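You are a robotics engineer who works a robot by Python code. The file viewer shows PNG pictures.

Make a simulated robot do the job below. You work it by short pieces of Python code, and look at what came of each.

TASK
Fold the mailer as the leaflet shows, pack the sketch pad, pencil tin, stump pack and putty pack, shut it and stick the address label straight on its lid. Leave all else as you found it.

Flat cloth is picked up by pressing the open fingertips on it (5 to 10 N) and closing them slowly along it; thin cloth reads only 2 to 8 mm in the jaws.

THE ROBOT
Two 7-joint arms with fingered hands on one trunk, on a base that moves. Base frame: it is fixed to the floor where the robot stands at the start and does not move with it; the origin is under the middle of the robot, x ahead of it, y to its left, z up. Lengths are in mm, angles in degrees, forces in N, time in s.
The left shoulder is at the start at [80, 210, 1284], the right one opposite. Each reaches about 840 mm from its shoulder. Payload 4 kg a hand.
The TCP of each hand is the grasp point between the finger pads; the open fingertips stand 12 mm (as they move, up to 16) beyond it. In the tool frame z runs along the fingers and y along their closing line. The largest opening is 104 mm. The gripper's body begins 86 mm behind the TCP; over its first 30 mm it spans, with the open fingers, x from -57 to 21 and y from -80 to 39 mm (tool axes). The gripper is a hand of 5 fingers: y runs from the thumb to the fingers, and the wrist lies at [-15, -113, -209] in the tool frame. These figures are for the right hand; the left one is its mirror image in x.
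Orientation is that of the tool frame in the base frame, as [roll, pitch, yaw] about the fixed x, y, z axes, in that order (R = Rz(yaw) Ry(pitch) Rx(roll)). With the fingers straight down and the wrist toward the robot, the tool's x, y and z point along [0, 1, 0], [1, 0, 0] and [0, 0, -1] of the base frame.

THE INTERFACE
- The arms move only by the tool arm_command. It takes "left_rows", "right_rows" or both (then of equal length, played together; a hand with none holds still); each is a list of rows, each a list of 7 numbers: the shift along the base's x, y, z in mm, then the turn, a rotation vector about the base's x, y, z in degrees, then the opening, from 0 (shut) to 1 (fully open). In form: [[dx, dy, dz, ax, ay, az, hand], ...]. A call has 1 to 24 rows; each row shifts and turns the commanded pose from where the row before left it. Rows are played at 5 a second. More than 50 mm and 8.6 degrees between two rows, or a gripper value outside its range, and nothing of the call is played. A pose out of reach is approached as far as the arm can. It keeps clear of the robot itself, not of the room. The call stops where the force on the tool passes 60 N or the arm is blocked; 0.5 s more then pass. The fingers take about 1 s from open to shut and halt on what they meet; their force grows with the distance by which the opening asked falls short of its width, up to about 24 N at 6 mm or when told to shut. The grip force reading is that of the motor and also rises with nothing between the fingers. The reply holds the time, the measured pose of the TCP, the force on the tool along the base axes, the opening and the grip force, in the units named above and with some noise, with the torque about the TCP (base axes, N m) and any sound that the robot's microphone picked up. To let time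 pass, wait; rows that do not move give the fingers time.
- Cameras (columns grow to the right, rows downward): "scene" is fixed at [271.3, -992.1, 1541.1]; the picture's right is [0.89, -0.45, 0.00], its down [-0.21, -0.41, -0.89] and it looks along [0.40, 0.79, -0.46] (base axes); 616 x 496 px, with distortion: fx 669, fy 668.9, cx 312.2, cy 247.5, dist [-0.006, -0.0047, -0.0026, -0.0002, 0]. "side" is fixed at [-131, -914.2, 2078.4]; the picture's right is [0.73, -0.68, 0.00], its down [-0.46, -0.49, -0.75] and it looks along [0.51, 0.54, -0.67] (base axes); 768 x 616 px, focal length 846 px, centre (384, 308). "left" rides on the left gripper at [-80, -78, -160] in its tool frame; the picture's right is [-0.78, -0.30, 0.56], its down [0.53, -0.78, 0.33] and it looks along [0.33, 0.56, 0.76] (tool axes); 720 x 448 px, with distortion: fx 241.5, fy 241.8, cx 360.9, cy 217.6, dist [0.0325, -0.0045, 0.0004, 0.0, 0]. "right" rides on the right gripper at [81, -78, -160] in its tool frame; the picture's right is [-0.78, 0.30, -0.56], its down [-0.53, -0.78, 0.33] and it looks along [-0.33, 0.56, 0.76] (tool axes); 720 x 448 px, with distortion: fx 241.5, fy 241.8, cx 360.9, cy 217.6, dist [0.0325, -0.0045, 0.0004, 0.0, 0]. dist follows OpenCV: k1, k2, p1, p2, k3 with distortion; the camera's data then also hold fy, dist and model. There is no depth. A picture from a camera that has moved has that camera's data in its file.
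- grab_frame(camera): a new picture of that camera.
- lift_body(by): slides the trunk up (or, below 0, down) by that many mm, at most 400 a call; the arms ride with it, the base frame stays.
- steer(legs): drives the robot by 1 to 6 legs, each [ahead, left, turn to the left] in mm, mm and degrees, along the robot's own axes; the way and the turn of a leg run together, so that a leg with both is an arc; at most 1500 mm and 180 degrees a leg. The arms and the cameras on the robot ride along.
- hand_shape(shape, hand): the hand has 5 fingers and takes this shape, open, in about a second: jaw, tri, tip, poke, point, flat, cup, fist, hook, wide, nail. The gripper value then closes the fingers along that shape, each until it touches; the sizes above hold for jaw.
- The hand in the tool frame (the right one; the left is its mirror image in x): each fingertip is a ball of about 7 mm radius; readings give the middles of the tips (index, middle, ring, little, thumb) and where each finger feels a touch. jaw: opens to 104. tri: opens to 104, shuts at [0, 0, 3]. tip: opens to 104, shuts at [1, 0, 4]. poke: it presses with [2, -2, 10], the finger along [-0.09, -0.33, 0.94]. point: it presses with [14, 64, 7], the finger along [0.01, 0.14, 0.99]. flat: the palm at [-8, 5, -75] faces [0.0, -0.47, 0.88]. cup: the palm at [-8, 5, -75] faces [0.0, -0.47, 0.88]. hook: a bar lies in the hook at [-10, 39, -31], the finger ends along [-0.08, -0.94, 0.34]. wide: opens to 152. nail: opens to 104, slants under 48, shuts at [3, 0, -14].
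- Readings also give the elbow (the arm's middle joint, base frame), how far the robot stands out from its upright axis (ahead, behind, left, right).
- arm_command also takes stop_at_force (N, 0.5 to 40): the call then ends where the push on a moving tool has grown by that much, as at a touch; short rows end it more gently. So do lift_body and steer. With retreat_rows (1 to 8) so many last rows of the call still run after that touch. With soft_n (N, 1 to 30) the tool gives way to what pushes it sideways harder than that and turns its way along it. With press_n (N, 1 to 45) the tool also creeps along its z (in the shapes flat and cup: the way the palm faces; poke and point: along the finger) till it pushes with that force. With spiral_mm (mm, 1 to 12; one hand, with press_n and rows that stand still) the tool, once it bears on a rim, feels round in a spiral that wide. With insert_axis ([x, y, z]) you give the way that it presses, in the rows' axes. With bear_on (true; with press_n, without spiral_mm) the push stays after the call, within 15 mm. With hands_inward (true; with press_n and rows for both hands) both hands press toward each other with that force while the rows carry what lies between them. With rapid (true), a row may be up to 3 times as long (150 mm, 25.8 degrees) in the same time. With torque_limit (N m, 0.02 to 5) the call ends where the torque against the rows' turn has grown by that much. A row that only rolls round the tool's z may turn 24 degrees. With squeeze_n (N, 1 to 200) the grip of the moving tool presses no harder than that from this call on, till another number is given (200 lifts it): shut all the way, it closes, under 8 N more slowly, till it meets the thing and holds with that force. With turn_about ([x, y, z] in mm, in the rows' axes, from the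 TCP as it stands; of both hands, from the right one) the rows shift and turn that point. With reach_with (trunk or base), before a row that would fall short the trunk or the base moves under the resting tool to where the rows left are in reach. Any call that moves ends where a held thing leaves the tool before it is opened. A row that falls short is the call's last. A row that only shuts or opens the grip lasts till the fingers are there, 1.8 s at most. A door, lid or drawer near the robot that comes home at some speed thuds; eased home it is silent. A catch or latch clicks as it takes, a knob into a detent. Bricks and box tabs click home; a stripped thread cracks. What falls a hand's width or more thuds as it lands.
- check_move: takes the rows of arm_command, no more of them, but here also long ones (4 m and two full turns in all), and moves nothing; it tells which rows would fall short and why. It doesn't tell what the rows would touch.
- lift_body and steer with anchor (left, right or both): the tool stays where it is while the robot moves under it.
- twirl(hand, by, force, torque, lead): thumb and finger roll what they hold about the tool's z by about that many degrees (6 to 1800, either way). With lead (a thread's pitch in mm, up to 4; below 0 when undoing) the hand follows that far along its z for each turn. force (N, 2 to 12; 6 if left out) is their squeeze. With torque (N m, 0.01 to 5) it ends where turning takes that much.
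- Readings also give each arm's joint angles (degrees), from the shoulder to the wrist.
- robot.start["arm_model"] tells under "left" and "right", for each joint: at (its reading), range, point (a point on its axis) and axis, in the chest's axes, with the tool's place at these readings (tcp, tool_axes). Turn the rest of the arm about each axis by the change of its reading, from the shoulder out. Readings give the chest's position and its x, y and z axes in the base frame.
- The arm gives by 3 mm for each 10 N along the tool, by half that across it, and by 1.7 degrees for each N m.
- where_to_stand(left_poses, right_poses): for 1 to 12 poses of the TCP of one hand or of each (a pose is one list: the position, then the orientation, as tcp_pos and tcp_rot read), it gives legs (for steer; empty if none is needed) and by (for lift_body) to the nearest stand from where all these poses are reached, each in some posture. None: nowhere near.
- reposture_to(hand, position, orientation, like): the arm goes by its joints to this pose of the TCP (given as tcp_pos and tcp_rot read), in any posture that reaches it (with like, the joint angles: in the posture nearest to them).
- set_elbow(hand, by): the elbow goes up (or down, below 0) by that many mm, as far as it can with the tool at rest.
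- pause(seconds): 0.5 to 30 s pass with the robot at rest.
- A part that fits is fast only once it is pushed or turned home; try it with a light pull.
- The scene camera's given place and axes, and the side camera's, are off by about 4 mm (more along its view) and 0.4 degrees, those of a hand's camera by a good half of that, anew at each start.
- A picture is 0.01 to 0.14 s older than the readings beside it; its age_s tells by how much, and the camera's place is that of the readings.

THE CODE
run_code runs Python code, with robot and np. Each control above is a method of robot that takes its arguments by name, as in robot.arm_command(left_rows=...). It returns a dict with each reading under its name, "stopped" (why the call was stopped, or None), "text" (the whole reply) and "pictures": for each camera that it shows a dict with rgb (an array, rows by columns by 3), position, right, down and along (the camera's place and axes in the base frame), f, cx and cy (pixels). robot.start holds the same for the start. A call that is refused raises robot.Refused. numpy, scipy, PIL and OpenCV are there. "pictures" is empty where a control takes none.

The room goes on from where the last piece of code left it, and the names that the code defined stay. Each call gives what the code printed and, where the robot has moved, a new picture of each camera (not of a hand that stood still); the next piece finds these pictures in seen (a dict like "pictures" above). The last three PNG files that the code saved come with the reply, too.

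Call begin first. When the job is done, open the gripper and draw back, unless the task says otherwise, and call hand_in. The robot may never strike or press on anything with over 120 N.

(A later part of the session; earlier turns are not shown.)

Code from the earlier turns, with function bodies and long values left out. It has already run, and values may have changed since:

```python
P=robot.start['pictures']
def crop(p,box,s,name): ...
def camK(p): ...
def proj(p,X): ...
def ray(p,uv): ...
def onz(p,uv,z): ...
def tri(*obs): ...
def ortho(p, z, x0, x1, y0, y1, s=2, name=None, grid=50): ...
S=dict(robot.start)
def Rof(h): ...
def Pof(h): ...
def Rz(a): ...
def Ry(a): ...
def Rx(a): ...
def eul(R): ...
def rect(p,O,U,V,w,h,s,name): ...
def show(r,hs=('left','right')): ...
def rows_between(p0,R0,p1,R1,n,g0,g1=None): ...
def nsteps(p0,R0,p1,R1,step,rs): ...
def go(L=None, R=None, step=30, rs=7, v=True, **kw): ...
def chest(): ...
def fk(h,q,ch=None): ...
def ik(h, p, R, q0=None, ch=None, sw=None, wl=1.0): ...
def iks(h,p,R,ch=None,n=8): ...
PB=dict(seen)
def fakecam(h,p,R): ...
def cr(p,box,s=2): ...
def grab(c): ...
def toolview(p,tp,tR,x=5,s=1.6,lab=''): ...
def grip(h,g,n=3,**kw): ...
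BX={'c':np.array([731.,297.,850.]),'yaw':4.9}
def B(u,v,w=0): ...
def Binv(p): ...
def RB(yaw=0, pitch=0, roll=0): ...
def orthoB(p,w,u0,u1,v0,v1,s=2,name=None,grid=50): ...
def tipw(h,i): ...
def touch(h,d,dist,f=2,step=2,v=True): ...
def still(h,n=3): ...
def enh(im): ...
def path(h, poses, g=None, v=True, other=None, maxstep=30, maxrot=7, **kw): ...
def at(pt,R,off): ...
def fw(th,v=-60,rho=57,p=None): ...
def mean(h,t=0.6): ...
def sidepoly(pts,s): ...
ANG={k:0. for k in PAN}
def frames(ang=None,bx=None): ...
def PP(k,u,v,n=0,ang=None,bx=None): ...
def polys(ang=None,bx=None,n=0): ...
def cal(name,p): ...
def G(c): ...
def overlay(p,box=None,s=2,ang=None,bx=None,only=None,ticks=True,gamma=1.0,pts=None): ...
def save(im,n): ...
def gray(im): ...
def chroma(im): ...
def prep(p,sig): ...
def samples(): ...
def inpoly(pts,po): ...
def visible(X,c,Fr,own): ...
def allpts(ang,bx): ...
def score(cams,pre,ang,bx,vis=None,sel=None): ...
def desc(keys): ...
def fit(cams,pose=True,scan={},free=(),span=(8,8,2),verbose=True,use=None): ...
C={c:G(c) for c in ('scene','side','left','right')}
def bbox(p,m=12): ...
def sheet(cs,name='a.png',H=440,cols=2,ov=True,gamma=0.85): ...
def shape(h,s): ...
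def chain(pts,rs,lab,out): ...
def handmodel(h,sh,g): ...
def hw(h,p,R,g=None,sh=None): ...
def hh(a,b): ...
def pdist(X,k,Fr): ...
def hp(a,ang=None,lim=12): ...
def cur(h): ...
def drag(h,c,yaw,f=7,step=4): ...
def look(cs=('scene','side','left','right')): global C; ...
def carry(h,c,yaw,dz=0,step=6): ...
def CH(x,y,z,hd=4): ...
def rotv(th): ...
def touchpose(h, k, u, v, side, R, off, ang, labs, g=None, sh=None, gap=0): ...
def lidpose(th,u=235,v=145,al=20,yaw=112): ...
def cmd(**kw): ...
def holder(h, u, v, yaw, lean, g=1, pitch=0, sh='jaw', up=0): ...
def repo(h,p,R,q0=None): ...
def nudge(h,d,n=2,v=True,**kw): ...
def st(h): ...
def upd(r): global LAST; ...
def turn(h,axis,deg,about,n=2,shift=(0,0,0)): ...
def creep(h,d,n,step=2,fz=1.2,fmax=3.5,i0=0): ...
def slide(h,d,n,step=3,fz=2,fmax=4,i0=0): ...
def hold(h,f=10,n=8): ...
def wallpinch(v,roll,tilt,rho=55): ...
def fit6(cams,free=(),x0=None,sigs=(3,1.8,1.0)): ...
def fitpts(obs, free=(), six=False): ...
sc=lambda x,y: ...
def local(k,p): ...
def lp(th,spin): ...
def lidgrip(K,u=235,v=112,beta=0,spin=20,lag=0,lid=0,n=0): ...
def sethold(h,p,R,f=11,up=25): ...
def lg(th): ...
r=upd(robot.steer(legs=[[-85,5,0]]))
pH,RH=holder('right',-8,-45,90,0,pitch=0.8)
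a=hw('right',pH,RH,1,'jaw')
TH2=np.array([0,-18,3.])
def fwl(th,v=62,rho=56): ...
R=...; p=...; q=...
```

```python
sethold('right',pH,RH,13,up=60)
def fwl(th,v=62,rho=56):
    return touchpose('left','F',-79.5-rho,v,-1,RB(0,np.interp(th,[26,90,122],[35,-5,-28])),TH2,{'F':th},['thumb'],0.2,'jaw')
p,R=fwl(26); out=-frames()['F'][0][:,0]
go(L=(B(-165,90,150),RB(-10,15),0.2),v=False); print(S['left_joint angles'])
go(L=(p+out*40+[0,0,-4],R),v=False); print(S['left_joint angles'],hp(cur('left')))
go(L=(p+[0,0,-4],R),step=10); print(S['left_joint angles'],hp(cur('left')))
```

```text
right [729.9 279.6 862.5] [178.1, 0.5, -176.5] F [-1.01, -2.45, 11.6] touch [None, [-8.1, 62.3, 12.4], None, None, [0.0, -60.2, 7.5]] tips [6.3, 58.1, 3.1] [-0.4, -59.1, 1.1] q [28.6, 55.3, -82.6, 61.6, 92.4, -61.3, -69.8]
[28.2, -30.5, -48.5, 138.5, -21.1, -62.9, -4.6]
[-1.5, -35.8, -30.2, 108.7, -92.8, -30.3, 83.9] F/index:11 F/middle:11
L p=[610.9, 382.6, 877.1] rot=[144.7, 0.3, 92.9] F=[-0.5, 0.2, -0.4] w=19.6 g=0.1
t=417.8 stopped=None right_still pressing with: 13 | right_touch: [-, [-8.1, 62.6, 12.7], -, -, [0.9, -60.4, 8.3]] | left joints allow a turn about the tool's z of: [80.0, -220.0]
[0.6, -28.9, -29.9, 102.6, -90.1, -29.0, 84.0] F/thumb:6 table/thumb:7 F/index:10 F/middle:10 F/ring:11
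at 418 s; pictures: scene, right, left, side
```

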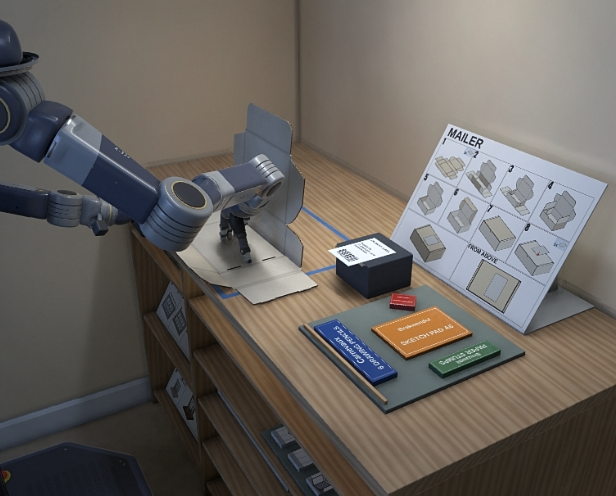

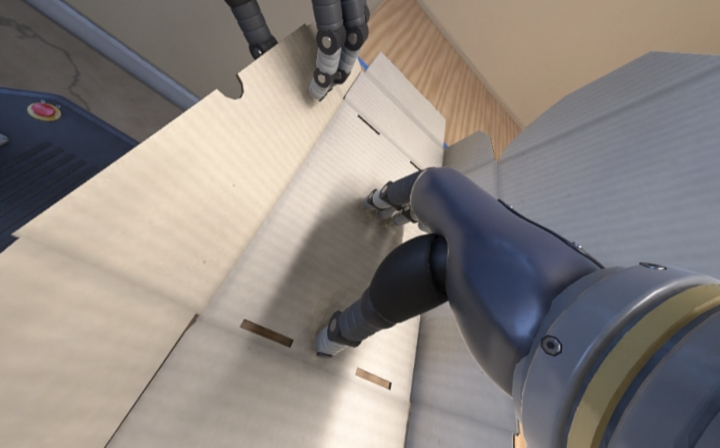

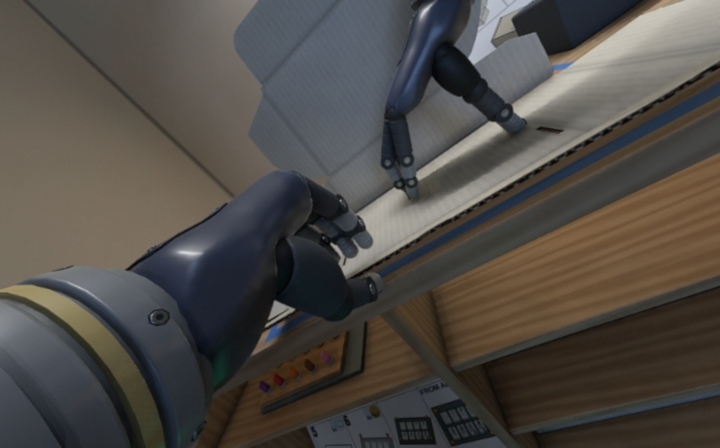

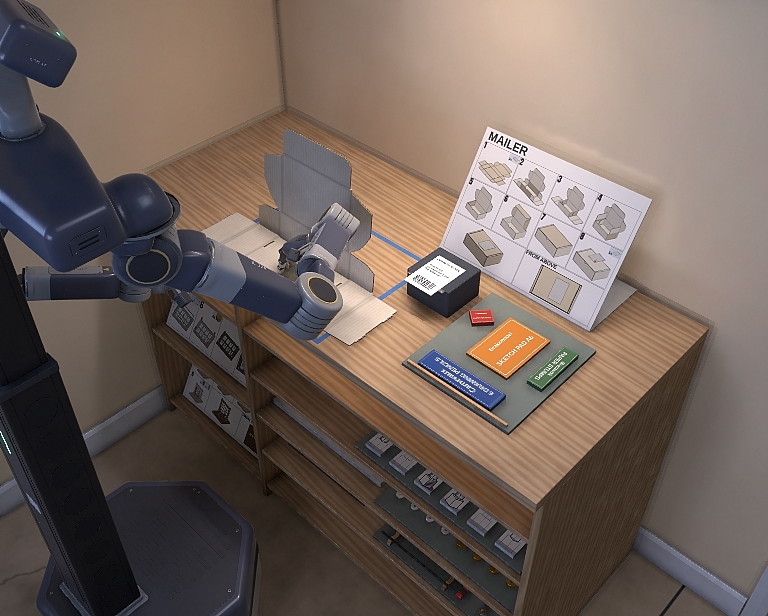

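```python
for a,b in [(28,55),(55,90)]:
    r=path('left',[fwl(t) for t in np.linspace(a,b,8)],v=False,maxstep=8)
    print(b,mean('left',0.8),S['right_mean force'],S['left_joint angles'],LAST.get('left_touch'))
    if r['stopped']: break
ANG.update(F=b)
fit(look(),scan={'F':(b-20,b+8)},free=['K'],span=(8,8,2)); sheet(C.values(),H=330)
```

```text
55 [-2.19, 1.49, -3.79] [0.51, -1.98, 12.62] [6.2, -14.9, -37.7, 111.7, -39.3, -54.1, 37.3] [None, None, None, None, [0.2, -15.4, -4.3]]
90 [-3.78, 0.53, -1.97] [1.59, -0.37, 13.44] [6.6, 13.3, -37.3, 103.4, -8.1, -86.6, 30.8] [None, None, None, None, [-0.6, -12.5, 2.1]]
box [738.5 328.5 850. ] 2.3 {'F': 86, 'K': 86, 'lid': -2, 'DL': -1} score 631
at 426 s; pictures: scene, right, left, side, a.png
```

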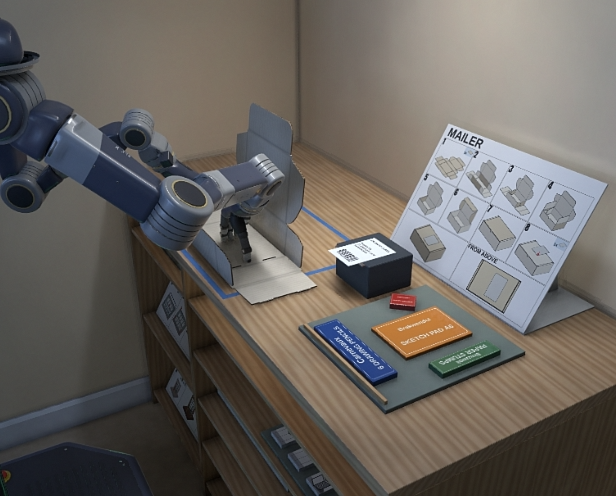

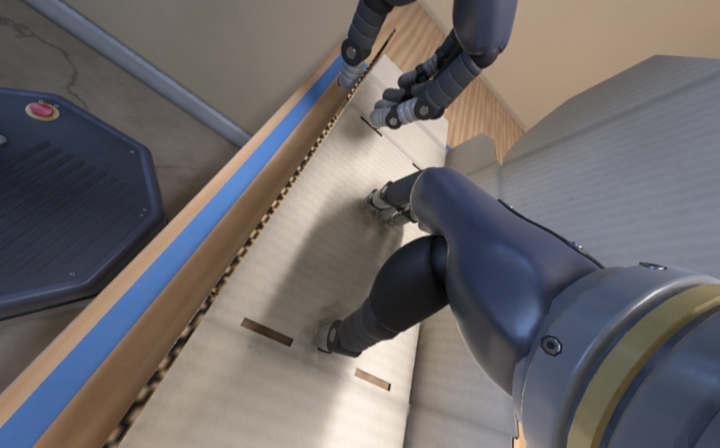

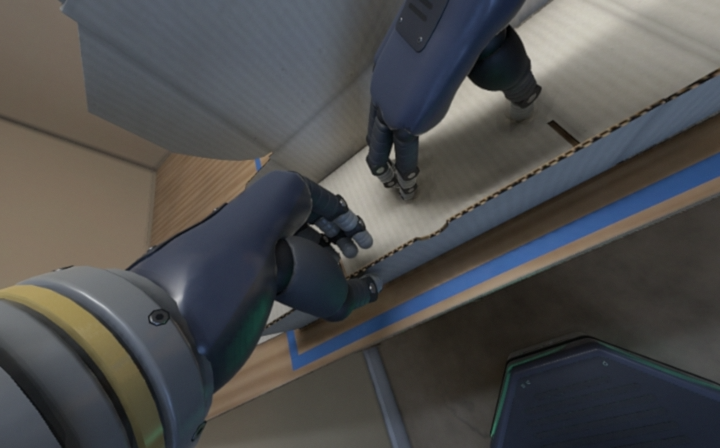

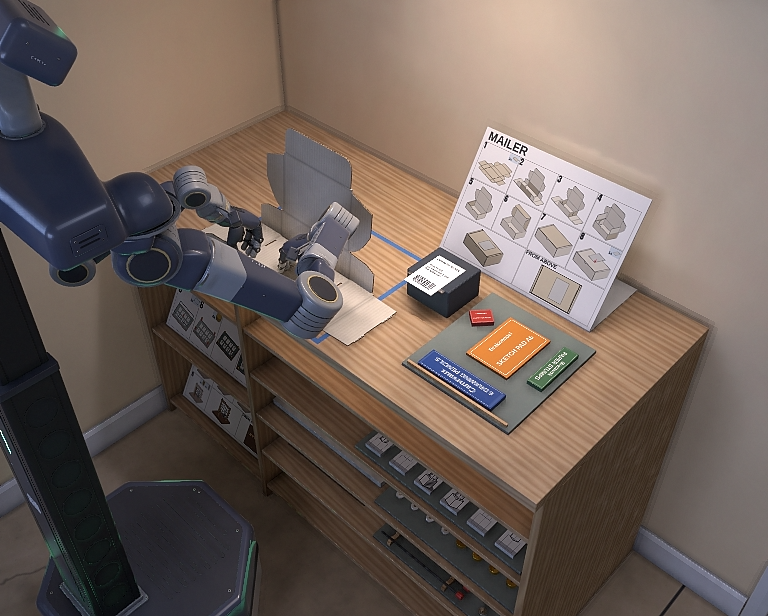

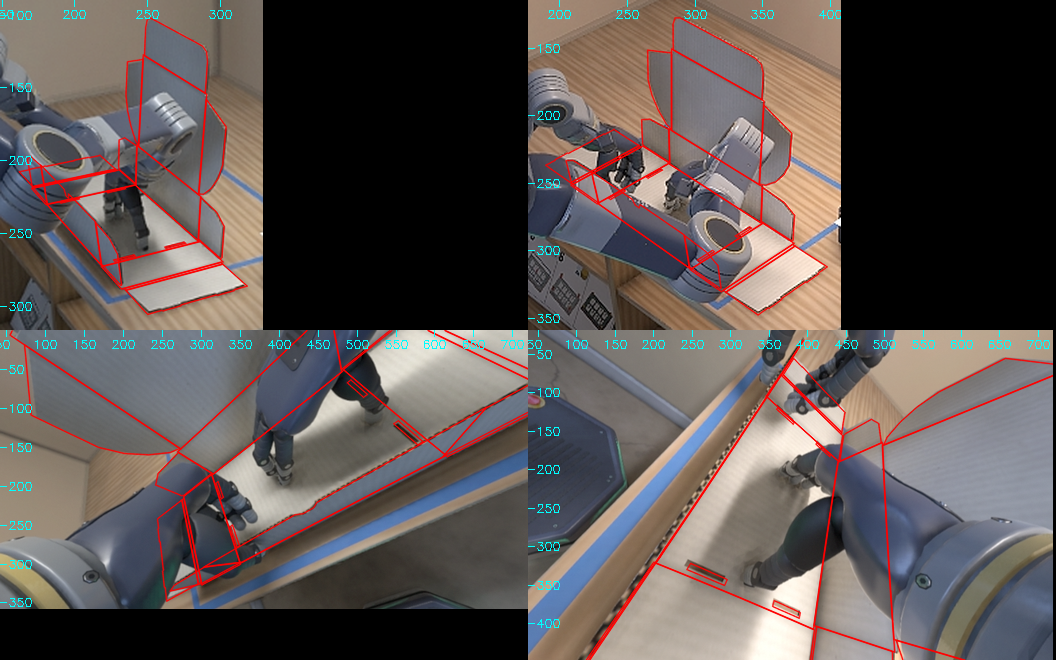

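```python
r=path('left',[fwl(t) for t in np.linspace(92,122,9)],v=False,maxstep=8)
print(mean('left',0.8),S['right_mean force'],S['left_joint angles'],LAST.get('left_touch'))
ANG.update(F=118)
fit(look(),scan={'F':(105,128)},span=(4,4,1)); pk=ANG['F']
r=path('left',[fwl(t) for t in np.linspace(118,82,7)],v=False,maxstep=10)
go(L=(Pof('left')+[-8,10,60],None,0.3),v=False)
upd(robot.pause(seconds=2))
fit(look(),scan={'F':(70,100)},free=['K'],span=None); sheet(C.values(),H=330)
```

```text
[-4.73, -0.55, 0.36] [2.67, 0.16, 12.39] [2.4, 34.9, -31.9, 77.9, 13.7, -99.3, 29.2] [None, None, None, None, [-0.2, -11.7, 2.7]]
box [738. 330. 850.] 1.47 {'F': 122, 'K': 86, 'lid': -2, 'DL': -1} score 543
box [739.  330.5 850. ] 1.8 {'F': 89, 'K': 86, 'lid': -2, 'DL': -1} score 660
at 439 s; pictures: scene, left, side, a.png
```

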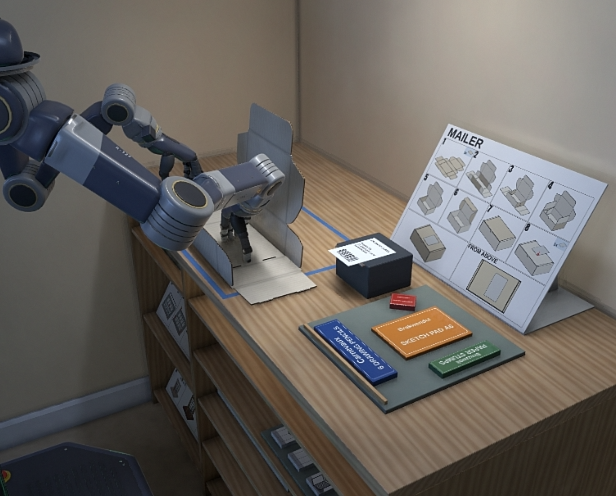

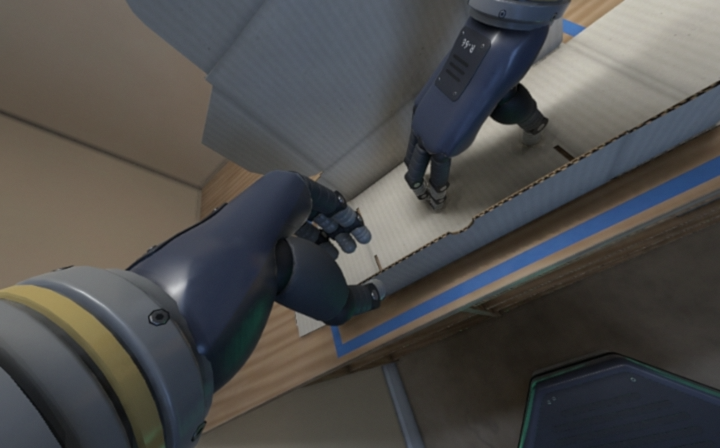

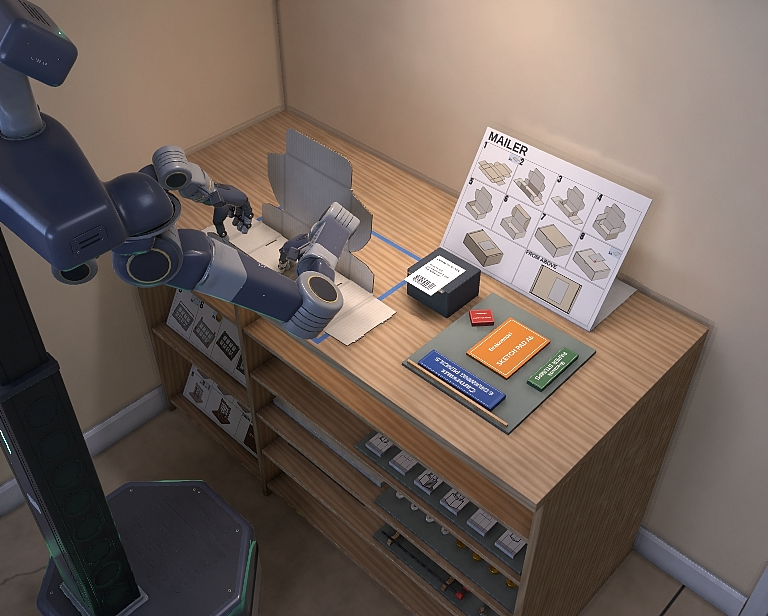

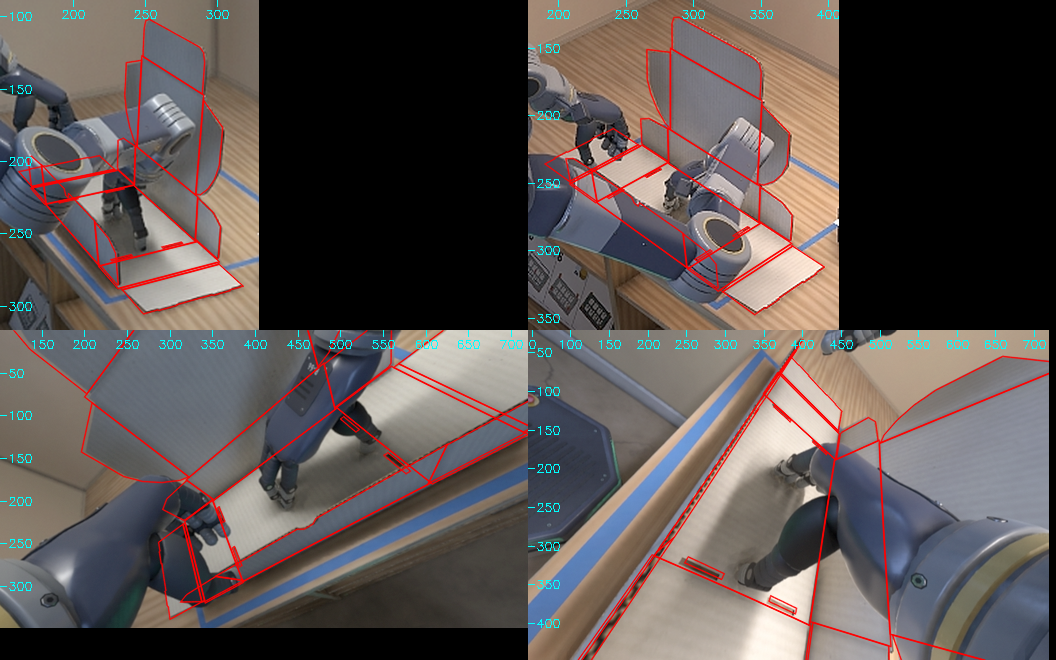

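```python
PK=np.array([-2,1,3.])
def earpose(h,k,a,rad=61,ht=36,pitch=48):
    s=1 if h=='left' else -1
    if k[1]=='F': yaw=np.interp(a,[0,60,120],[-40,-70,-98]); u=-79.5-ht
    else: yaw=np.interp(a,[0,60,120],[-98,-92,-70]); u=79.5+ht
    return touchpose(h,k,u,s*(117.5+rad),-1,RB(s*yaw,pitch),PK*[s,1,1],{k:a},['index'],1,'poke')
for k in ('eFL','eKL'):
    q=S['left_joint angles']
    for a in (0,30,60,90,120):
        p,R=earpose('left',k,a); b=hw('left',p,R,1,'poke'); o=ik('left',p,R,q); q=o[0]
        print(k,a,Binv(p+R@PK),o[0],o[1:],hp(b,{k:a}),hh(b,cur('right')))
    ANG[k]=86
ANG['eFL']=ANG['eKL']=0
```

```text
eFL 0 [-87.6 178.5  36.9] [ -55.6  -29.3   56.    85.9  127.   -47.6 -112. ] (0.0, 36.7, array([ 181.,  631., 1027.])) eFL/index:-1 (172.0, 'index', 'index')
eFL 30 [-56.6 174.3  37.4] [ -88.4  -25.1   91.3   71.3  117.9  -66.3 -105.6] (0.0, 18.6, array([ 260.,  640., 1011.])) eFL/index:0 (157.8, 'index', 'middle')
eFL 60 [-31.1 154.5  37.9] [-107.   -37.7   90.    63.   133.6  -66.2 -111.4] (17.5, 0.0, array([ 315.,  698., 1046.])) eFL/index:-1 (131.9, 'index', 'middle')
eFL 90 [-19.1 125.   38.1] [-107.   -36.2   90.    67.8  127.9  -65.7 -110. ] (57.2, 0.0, array([ 313.,  692., 1041.])) eFL/index:0 (100.7, 'index', 'middle')
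eFL 120 [-23.6  93.5  38. ] [-107.   -34.    90.    71.5  122.2  -68.2 -109.4] (88.4, 0.0, array([ 311.,  683., 1035.])) eFL/index:0 (71.0, 'index', 'middle')
eKL 0 [ 93.8 178.5  36. ] [  19.6   60.8   22.4    2.    48.   -96.1 -125.5] (64.2, 0.0, array([ 526.,  604., 1121.])) eKL/index:0 (162.9, 'index', 'little')
eKL 30 [ 58.8 174.3  38.7] [  20.9   59.    13.1    2.    58.  -100.2 -125.6] (40.3, 0.0, array([ 517.,  610., 1112.])) eKL/index:0 (149.8, 'index', 'little')
eKL 60 [ 33.6 154.9  40.7] [  20.8   57.1  -24.8    2.    97.5 -101.6 -125.3] (18.7, 0.0, array([ 507.,  620., 1105.])) eKL/index:0 (128.2, 'index', 'little')
eKL 90 [ 21.5 125.   41.7] [  32.7   48.   -62.9   25.   134.1  -87.2 -117.5] (0.0, 23.0, array([ 455.,  656., 1076.])) eKL/index:0 (98.7, 'index', 'little')
eKL 120 [25.9 93.5 41.3] [  40.3   35.6  -56.5   45.8  122.4  -71.2 -109.1] (0.0, 41.6, array([ 399.,  641., 1033.])) eKL/index:0 eFL/thumb:3 eKL/curl:10 (66.9, 'index', 'little')
at 439 s; pictures: none, as the robot has not moved
```

```python
go(L=(B(-150,230,150),RB(-40,35)),v=False); shape('left','poke'); print(S['left_joint angles'])
r=upd(robot.steer(legs=[[85,10,0]],anchor='right')); show(r); print(r['robot x, y, heading'],S['left_joint angles'],S['right_joint angles'])
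hold('right',12)
fit(look(),free=['F','K'],span=None)
for k in ('eKL','eFL'):
    q=[35,40,-55,45,120,-70,-100]
    for a in (0,60,120):
        p,R=earpose('left',k,a); o=ik('left',p,R,q); q=o[0]; print(k,a,o[0],o[1:])
```

```text
[43.4, -5.5, 7.7, 115.0, 74.4, -97.6, -71.6]
L p=[665.0, 570.8, 999.6] rot=[145.0, 0.1, 51.9] F=[0.6, 0.7, 0.6] w=0.0 g=0.1
R p=[730.6, 279.8, 863.3] rot=[178.7, 0.4, -177.0] F=[3.1, -2.2, 15.1] w=92.6 g=0.0
t=447.1 stopped=None right_still pressing with: 13 | right_touch: [-, [-8.4, 61.9, 11.6], -, -, [4.1, -62.0, 8.1]]
[301.3, 314.4, 2.6] [43.5, -5.4, 7.7, 115.1, 74.4, -97.7, -71.5] [45.1, 49.8, -93.2, 84.1, 81.9, -59.7, -58.6]
right [730.7 281.1 862.8] [178.7, 0.3, -177.0] F [3.45, -1.46, 11.86] touch [None, [-8.2, 62.1, 10.9], None, None, [5.9, -62.0, 7.5]] tips [6.3, 58.1, 3.1] [0.5, -56.1, 1.0] q [45.1, 49.8, -93.2, 84.1, 81.8, -59.8, -58.5]
box [739.5 329.5 850. ] 1.63 {'F': 89, 'K': 86, 'lid': -2, 'DL': -1} score 676
eKL 0 [  21.5   57.2  -23.3    2.    91.6 -106.3 -127.4] (22.4, 0.0, array([ 589.,  637., 1104.]))
eKL 60 [  42.2   47.5  -75.5   33.4  135.3  -95.  -118.2] (0.0, 20.0, array([ 512.,  698., 1076.]))
eKL 120 [  67.9   24.7  -77.7   68.1  115.3  -68.7 -104. ] (0.0, 39.1, array([ 394.,  651., 1008.]))
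eFL 0 [ -33.9  -38.8   36.5   94.8  130.1  -50.7 -119.5] (0.0, 27.2, array([ 194.,  624., 1058.]))
eFL 60 [ -87.7  -24.2   90.4   72.6  112.7  -80.1 -105. ] (0.0, 19.3, array([ 341.,  651., 1008.]))
eFL 120 [-107.   -31.7   90.    71.   118.5  -79.9 -108. ] (41.8, 0.0, array([ 391.,  688., 1027.]))
at 450 s; pictures: scene, left, side
```

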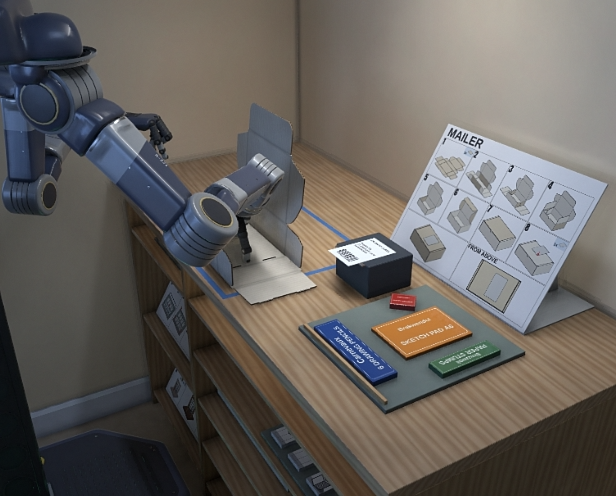

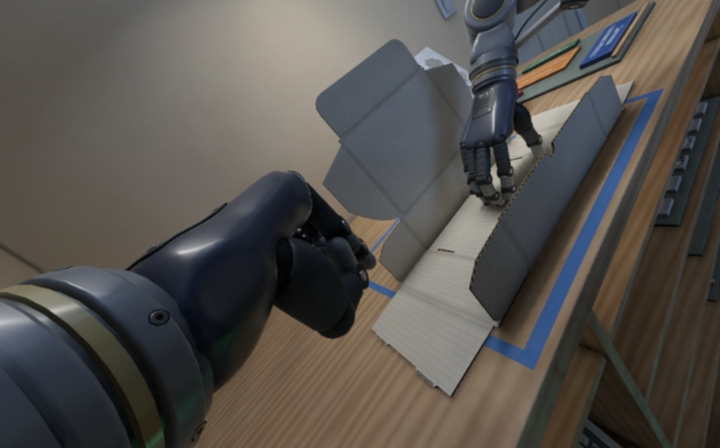

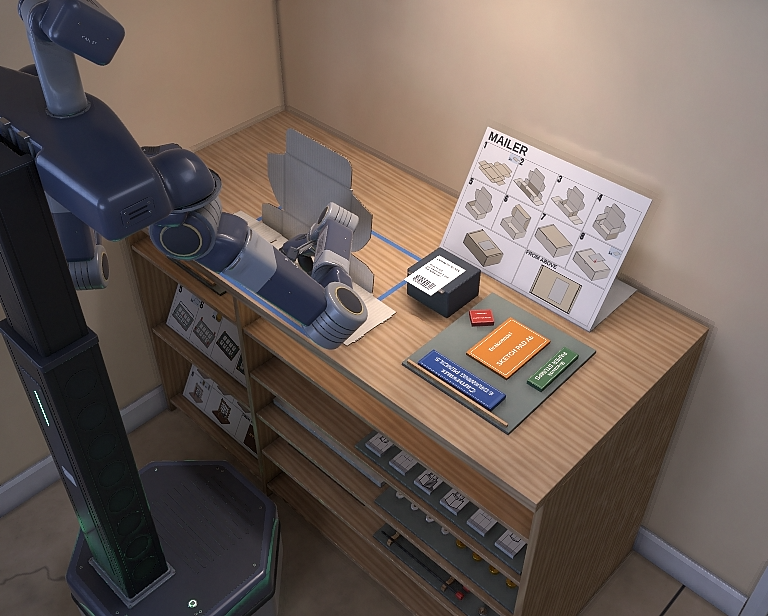

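```python
r=upd(robot.lift_body(by=-35,anchor='right')); hold('right',12,6)
def earpose(h,k,a,rad=61,ht=38,pitch=38):
    s=1 if h=='left' else -1
    if k[1]=='F': yaw=np.interp(a,[0,60,120],[-40,-68,-92]); u=-79.5-ht
    else: yaw=np.interp(a,[0,60,120],[-88,-85,-70]); u=79.5+ht
    return touchpose(h,k,u,s*(117.5+rad),-1,RB(s*yaw,pitch),PK*[s,1,1],{k:a},['index'],1,'poke')
for k in ('eFL','eKL'):
    q=[45,30,-50,70,100,-80,-100]
    for a in (0,60,120):
        p,R=earpose('left',k,a); b=hw('left',p,R,1,'poke'); o=ik('left',p,R,q); q=o[0]
        print(k,a,Binv(p+R@PK),o[0],o[1:],hp(b,{k:a}),hh(b,cur('right')))
p,R=earpose('left','eFL',0); pre=p+Rz(BX['yaw'])@[-18,0,0]
go(L=(pre+[-10,10,60],R),v=False); go(L=(pre,R),v=False)
r=path('left',[earpose('left','eFL',a) for a in np.linspace(0,118,16)],maxstep=10); print(S['left_joint angles'])
ANG['eFL']=115
fit(look(),scan={'eFL':(90,130)},free=['F'],span=None); sheet(C.values(),H=330)
```

```text
right [730.2 281.3 863.2] [178.6, 0.4, -177.0] F [2.05, -0.21, 12.22] touch [None, [-8.2, 62.8, 11.3], None, None, [5.1, -61.6, 8.0]] tips [6.3, 58.1, 3.1] [0.5, -56.1, 1.0] q [45.2, 52.7, -91.1, 88.2, 82.7, -62.5, -54.5]
eFL 0 [-87.7 178.5  38.9] [-30.8 -39.7  39.5 109.6 105.  -46.8 -92.2] (0.0, 26.3, array([ 186.,  614., 1029.])) eFL/index:-1 (169.6, 'index', 'index')
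eFL 60 [-31.3 154.9  39.8] [ 81.2   8.1 -57.7  88.4  82.  -93.2 -87.9] (0.0, 21.8, array([358., 563., 952.])) eFL/index:0 (129.7, 'index', 'middle')
eFL 120 [-23.3  93.9  40. ] [ 57.8  31.2 -68.9  73.1 104.2 -86.5 -93.2] (0.0, 28.5, array([429., 668., 990.])) eFL/index:0 (68.6, 'index', 'middle')
eKL 0 [ 95.9 178.5  37.8] [  38.2   56.8  -74.9   31.   134.   -89.3 -111.4] (0.0, 25.7, array([ 546.,  706., 1082.])) eKL/index:0 eKL/thumb:10 (161.6, 'index', 'little')
eKL 60 [ 33.8 154.9  42.7] [ 52.8  38.  -59.8  60.5 107.5 -87.9 -96.4] (0.0, 27.1, array([ 457.,  685., 1008.])) eKL/index:0 DL/curl:10 (125.5, 'index', 'little')
eKL 120 [25.8 93.9 43.3] [ 68.1  24.9 -74.   81.7  98.  -67.7 -84.6] (0.0, 38.9, array([393., 650., 976.])) eKL/index:0 eKL/curl:7 (64.7, 'index', 'little')
L p=[715.0, 428.2, 889.9] rot=[141.7, 0.1, 0.5] F=[0.3, 0.8, 0.0] w=0.0 g=0.1
t=464.7 stopped=None left_touch: [[-4.8, 5.0, 10.2], -, -, -, -] | right_still pressing with: 12 | right_touch: [-, [-8.6, 62.0, 10.9], -, -, [3.7, -61.1, 7.7]] | left joints allow a turn about the tool's z of: [100.0, -170.0]
[24.1, 18.2, -11.6, 73.7, 78.8, -105.0, -92.4]
box [738.5 328.  850. ] 1.63 {'F': 89, 'K': 86, 'lid': -2, 'eFL': 116, 'DL': -1} score 546
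at 465 s; pictures: scene, left, side, a.png
```

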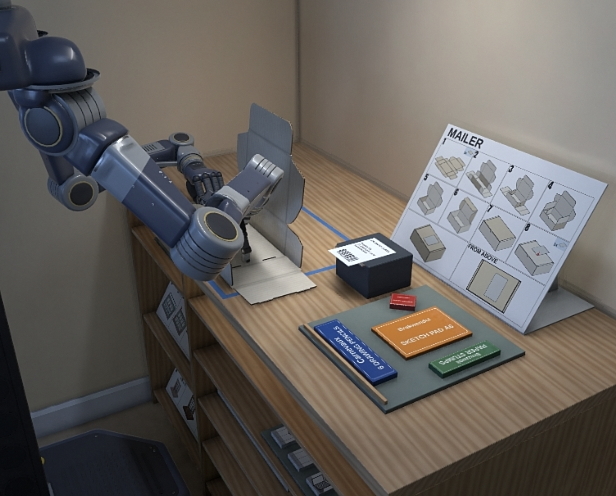

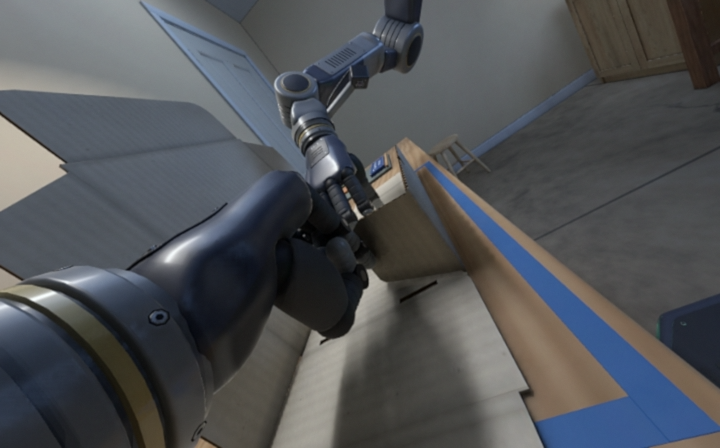

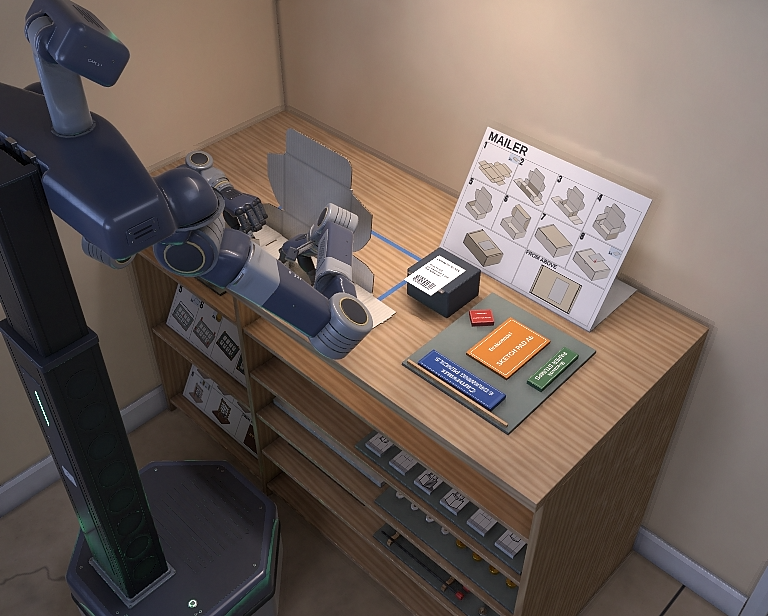

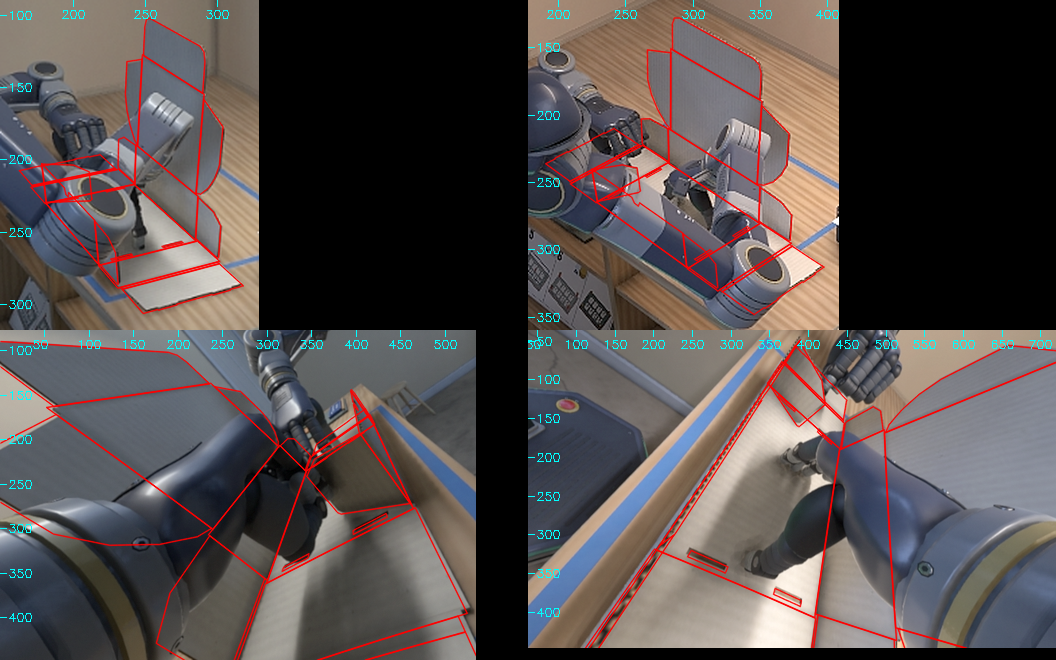

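```python
r=path('left',[earpose('left','eFL',a) for a in np.linspace(112,72,6)],maxstep=12,v=False)
ANG['eFL']=84
p,R=earpose('left','eKL',0); pre=p+Rz(BX['yaw'])@[12,0,0]
go(L=(B(-10,235,50),R),v=False)
fit(look(),pose=False,scan={'eFL':(65,100)})
go(L=(pre+Rz(BX['yaw'])@[0,50,0],R),v=False); go(L=(pre,R),step=12,v=False); print(hp(cur('left')))
r=path('left',[earpose('left','eKL',a) for a in np.linspace(0,119,16)],maxstep=10); print(S['left_joint angles'])
ANG['eKL']=115
fit(look(),pose=False,scan={'eKL':(90,130)},free=['K','eFL'])
r=path('left',[earpose('left','eKL',a) for a in np.linspace(112,72,6)],maxstep=12,v=False)
go(L=(B(0,215,110),RB(-80,15)),v=False)
fit(look(),scan={'eKL':(65,100)},free=['K','eFL','F'],span=None); sheet(C.values(),H=330)
```

```text
box [738.5 328.  850. ] 1.63 {'F': 89, 'K': 86, 'lid': -2, 'eFL': 80, 'DL': -1} score 623
eKL/index:11
L p=[761.3, 426.8, 898.3] rot=[142.1, 0.1, 21.4] F=[-1.6, 0.8, 0.3] w=0.0 g=0.0
t=481.7 stopped=None left_touch: [[3.5, 3.3, 10.0], -, -, -, -] | right_still pressing with: 12 | right_touch: [-, [-7.8, 64.1, 11.9], -, -, [5.3, -60.5, 8.0]] | left joints allow a turn about the tool's z of: [130.0, -210.0]
[34.5, 12.4, -23.0, 82.9, 79.2, -84.3, -83.8]
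box [738.5 328.  850. ] 1.63 {'F': 89, 'K': 91, 'lid': -2, 'eFL': 81, 'eKL': 121, 'DL': -1} score 431
box [739.5 327.  850. ] 2.3 {'F': 86, 'K': 89, 'lid': -2, 'eFL': 85, 'eKL': 83, 'DL': -1} score 535
at 488 s; pictures: scene, left, side, a.png
```

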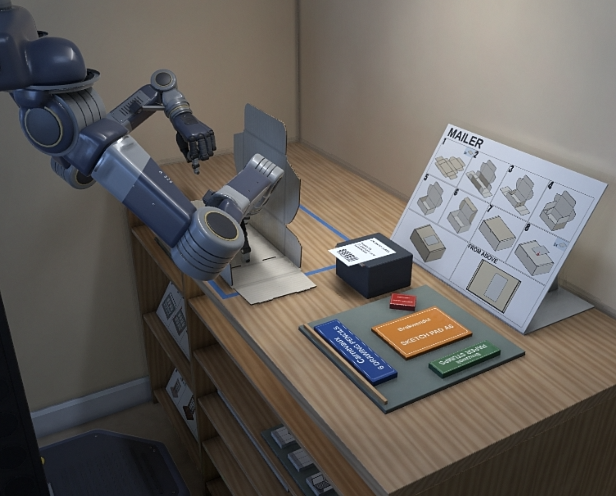

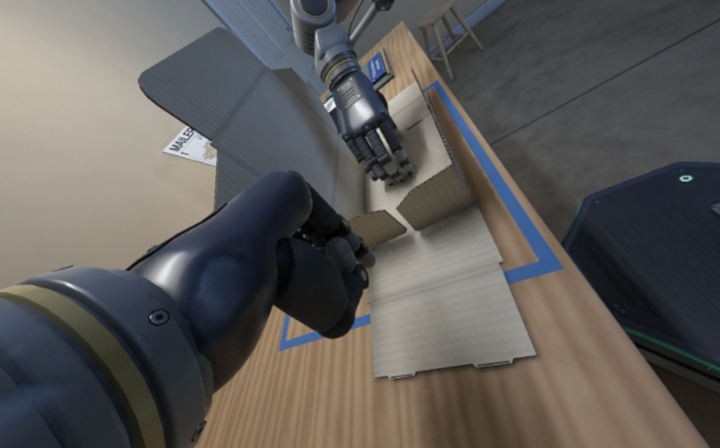

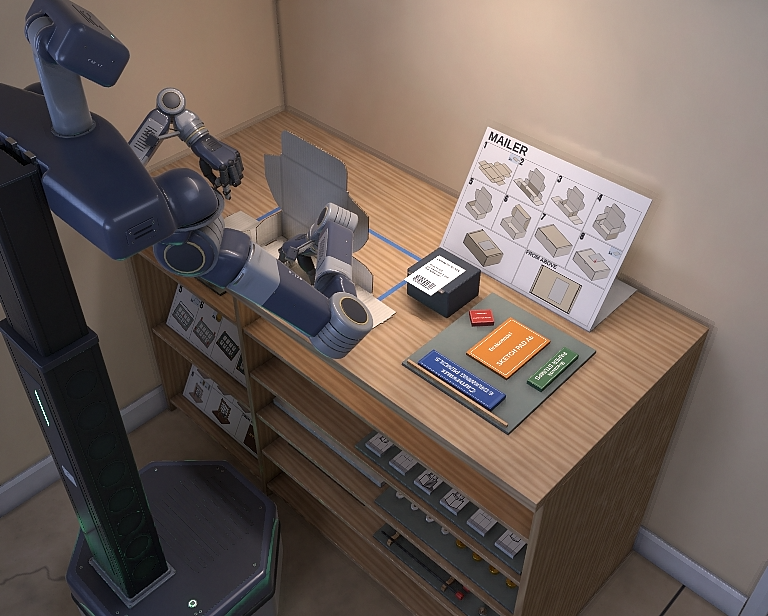

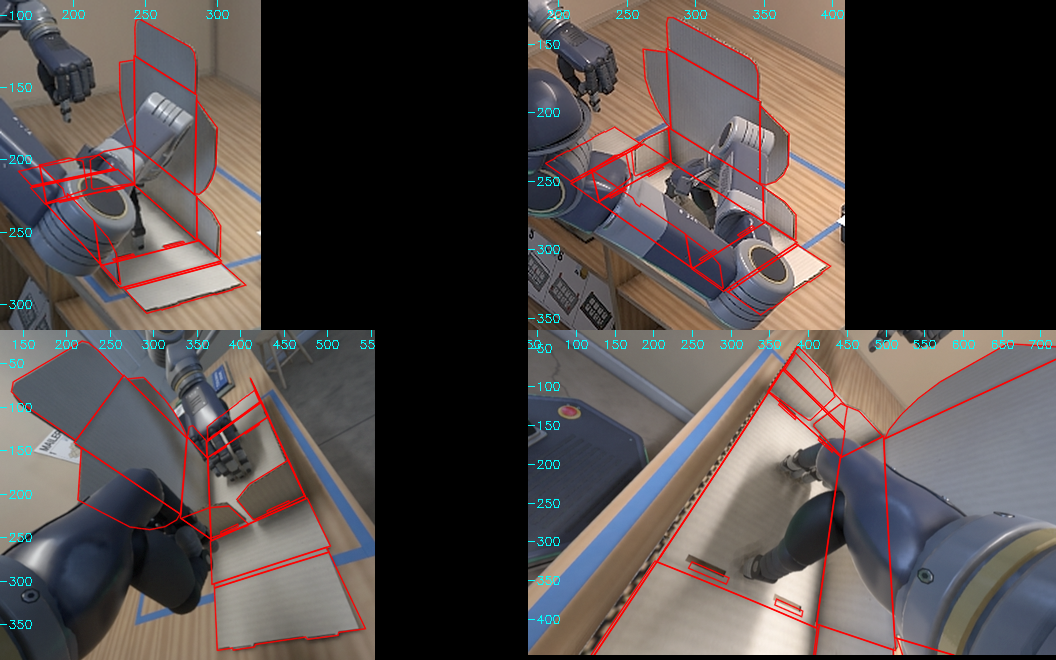

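```python
a=overlay(P['left'],(360,50,470,155),6,only=[]); b=overlay(PB['left'],(570,0,720,143),4.4,only=[])
c=overlay(cal('scene',P['scene']),(320,220,430,310),6,only=[]); d=overlay(cal('side',P['side']),(395,235,490,325),6,only=[])
def tile(ims,cols=2):
    H=max(i.shape[0] for i in ims); W=max(i.shape[1] for i in ims); out=[]
    for i in ims: cv=np.zeros((H,W,3),np.uint8); cv[:i.shape[0],:i.shape[1]]=i; out.append(cv)
    while len(out)%cols: out.append(out[0]*0)
    return np.vstack([np.hstack(out[i:i+cols]) for i in range(0,len(out),cols)])
save(tile([a,b,c,d]),'a.png')
```

```text
at 488 s; pictures: a.png
```

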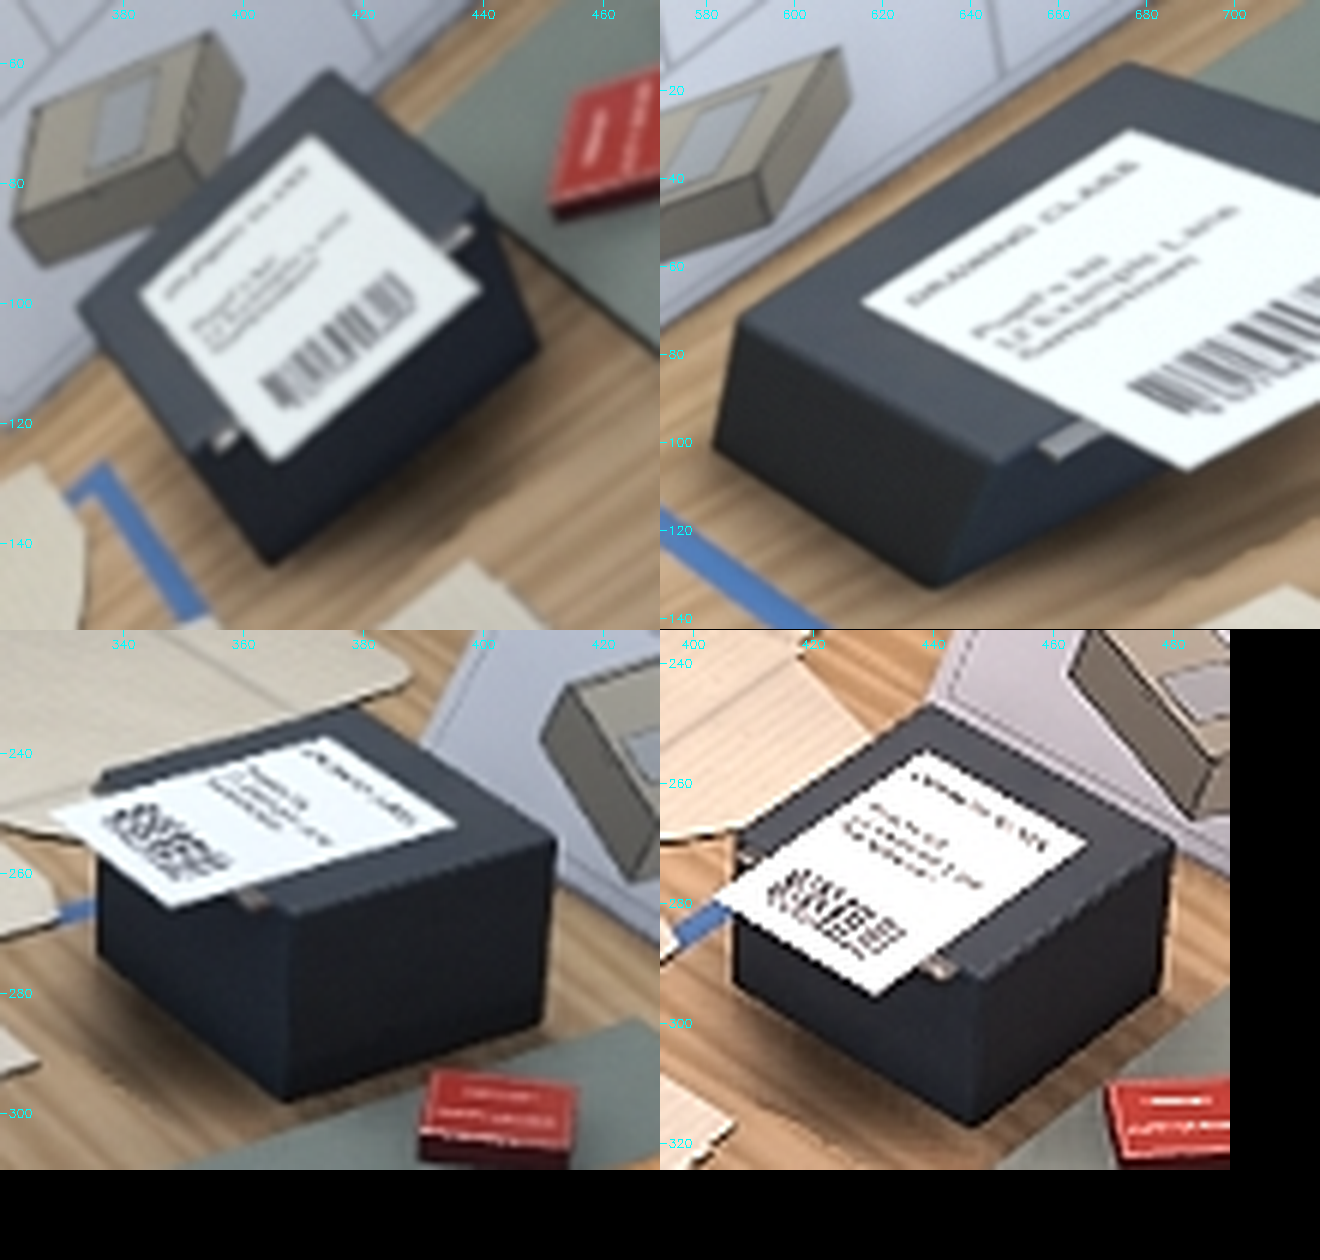

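```python
f1=lambda x,y:(P['left'],(360+x/6-.5,50+y/6-.5)); f2=lambda x,y:(PB['left'],(570+(x-660)/4.4-.5,y/4.4-.5))
f3=lambda x,y:(cal('scene',P['scene']),(320+x/6-.5,220+(y-630)/6-.5)); f4=lambda x,y:(cal('side',P['side']),(395+(x-660)/6-.5,235+(y-630)/6-.5))
LAB={'fl':tri(f1(274,463),f2(1187,471),f3(48,813),f4(713,897)),'fr':tri(f1(483,293),f3(168,910),f4(876,997)),
'bl':tri(f1(138,294),f2(861,302),f3(325,736),f4(926,751)),'br':tri(f1(310,133),f2(1131,128),f3(459,826),f4(1089,843))}
for k,v in LAB.items(): print(k,v)
print('top fl',tri(f1(190,455),f2(1000,462),f3(100,773),f4(736,836)),'top br',tri(f1(330,68),f2(1128,60),f3(558,840),f4(1177,843)))
print('foot fl',tri(f1(272,568),f2(935,590),f3(97,957),f4(732,982)),'foot fr',tri(f1(541,353),f3(288,1104),f4(971,1130)))
```

```text
fl (array([850.4,  68.3, 923.6]), [0.6, 1.4, 1.2, 0.8])
fr (array([854.2,  -8.8, 922.6]), [1.6, 0.9, 1.0])
bl (array([964.5,  73.9, 924.7]), [0.4, 1.5, 0.8, 1.6])
br (array([969.4,  -3.1, 923.8]), [0.4, 1.5, 0.6, 1.3])
top fl (array([882.6,  89.4, 921.5]), [1.0, 0.8, 1.3, 0.9]) top br (array([996.2, -22.3, 920.5]), [0.8, 1.1, 1.2, 1.0])
foot fl (array([883.3,  89.8, 850.3]), [0.3, 1.0, 0.5, 0.9]) foot fr (array([891. , -25.9, 848.5]), [1.6, 1.4, 0.3])
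at 488 s; pictures: none, as the robot has not moved
```

```python
go(R=(Pof('right')+[0,0,115],None),step=15,v=False); go(R=(B(-60,-230,150),RB(50,20)),v=False)
shape('left','jaw'); grip('left',0.3,3)
go(L=(B(-120,120,150),RB(-20,5)),v=False)
r=upd(robot.steer(legs=[[-70,0,0]])); print(r['robot x, y, heading'])
fit(look(),free=['K','eFL','F','eKL'],span=None)
pg=PP('F',-79.5-50,-12); Rg=RB(0,2)
go(L=(pg+[0,0,60],Rg),v=False); print(hp(hw('left',pg,Rg))); go(L=(pg,Rg),step=12,v=False)
grip('left',0,5,squeeze_n=15); st('left')
carry('left',(665,325),BX['yaw'],step=6)
fit(look(),free=['K','eFL','F','eKL'],span=(8,8,3)); sheet(C.values(),H=330)
```

```text
!! None ["left hand out of reach, approached as far as the arm can: row 9 (row 9: the arm would meet the robot's body; short by 16.0 mm and 6.0 degrees)"]
[232.2, 310.5, 2.7]
box [740.5 329.  850. ] 1.97 {'F': 90, 'K': 89, 'lid': -2, 'eFL': 78, 'eKL': 84, 'DL': -1} score 909

left [659.8 313.9 902.5] [178.2, 0.4, 91.5] F [-0.02, -0.09, -0.02] touch [[-4.5, -0.3, 2.9], [10.2, -2.1, 4.4], [27.0, -4.5, 0.5], None, [0.1, -4.2, 2.5]] tips [-5.2, 3.6, 3.7] [-0.9, -9.1, 2.0] q [3.0, 21.0, -55.8, 104.1, -13.0, -91.3, 50.6]
L p=[586.0, 310.9, 902.3] rot=[178.2, 0.4, 91.6] F=[-0.5, -0.9, -0.1] w=0.0 g=15.1
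t=510.6 stopped=None left_touch: [[-6.4, 0.0, 4.0], [9.8, -2.7, 3.3], [25.4, -6.0, 1.1], -, [-0.4, -4.2, 2.1]] | left joints allow a turn about the tool's z of: [260.0, -30.0]
box [669. 342. 850.] 10.47 {'F': 88, 'K': 89, 'lid': -2, 'eFL': 82, 'eKL': 91, 'DL': -1} score 559
at 511 s; pictures: scene, right, left, side, a.png
```

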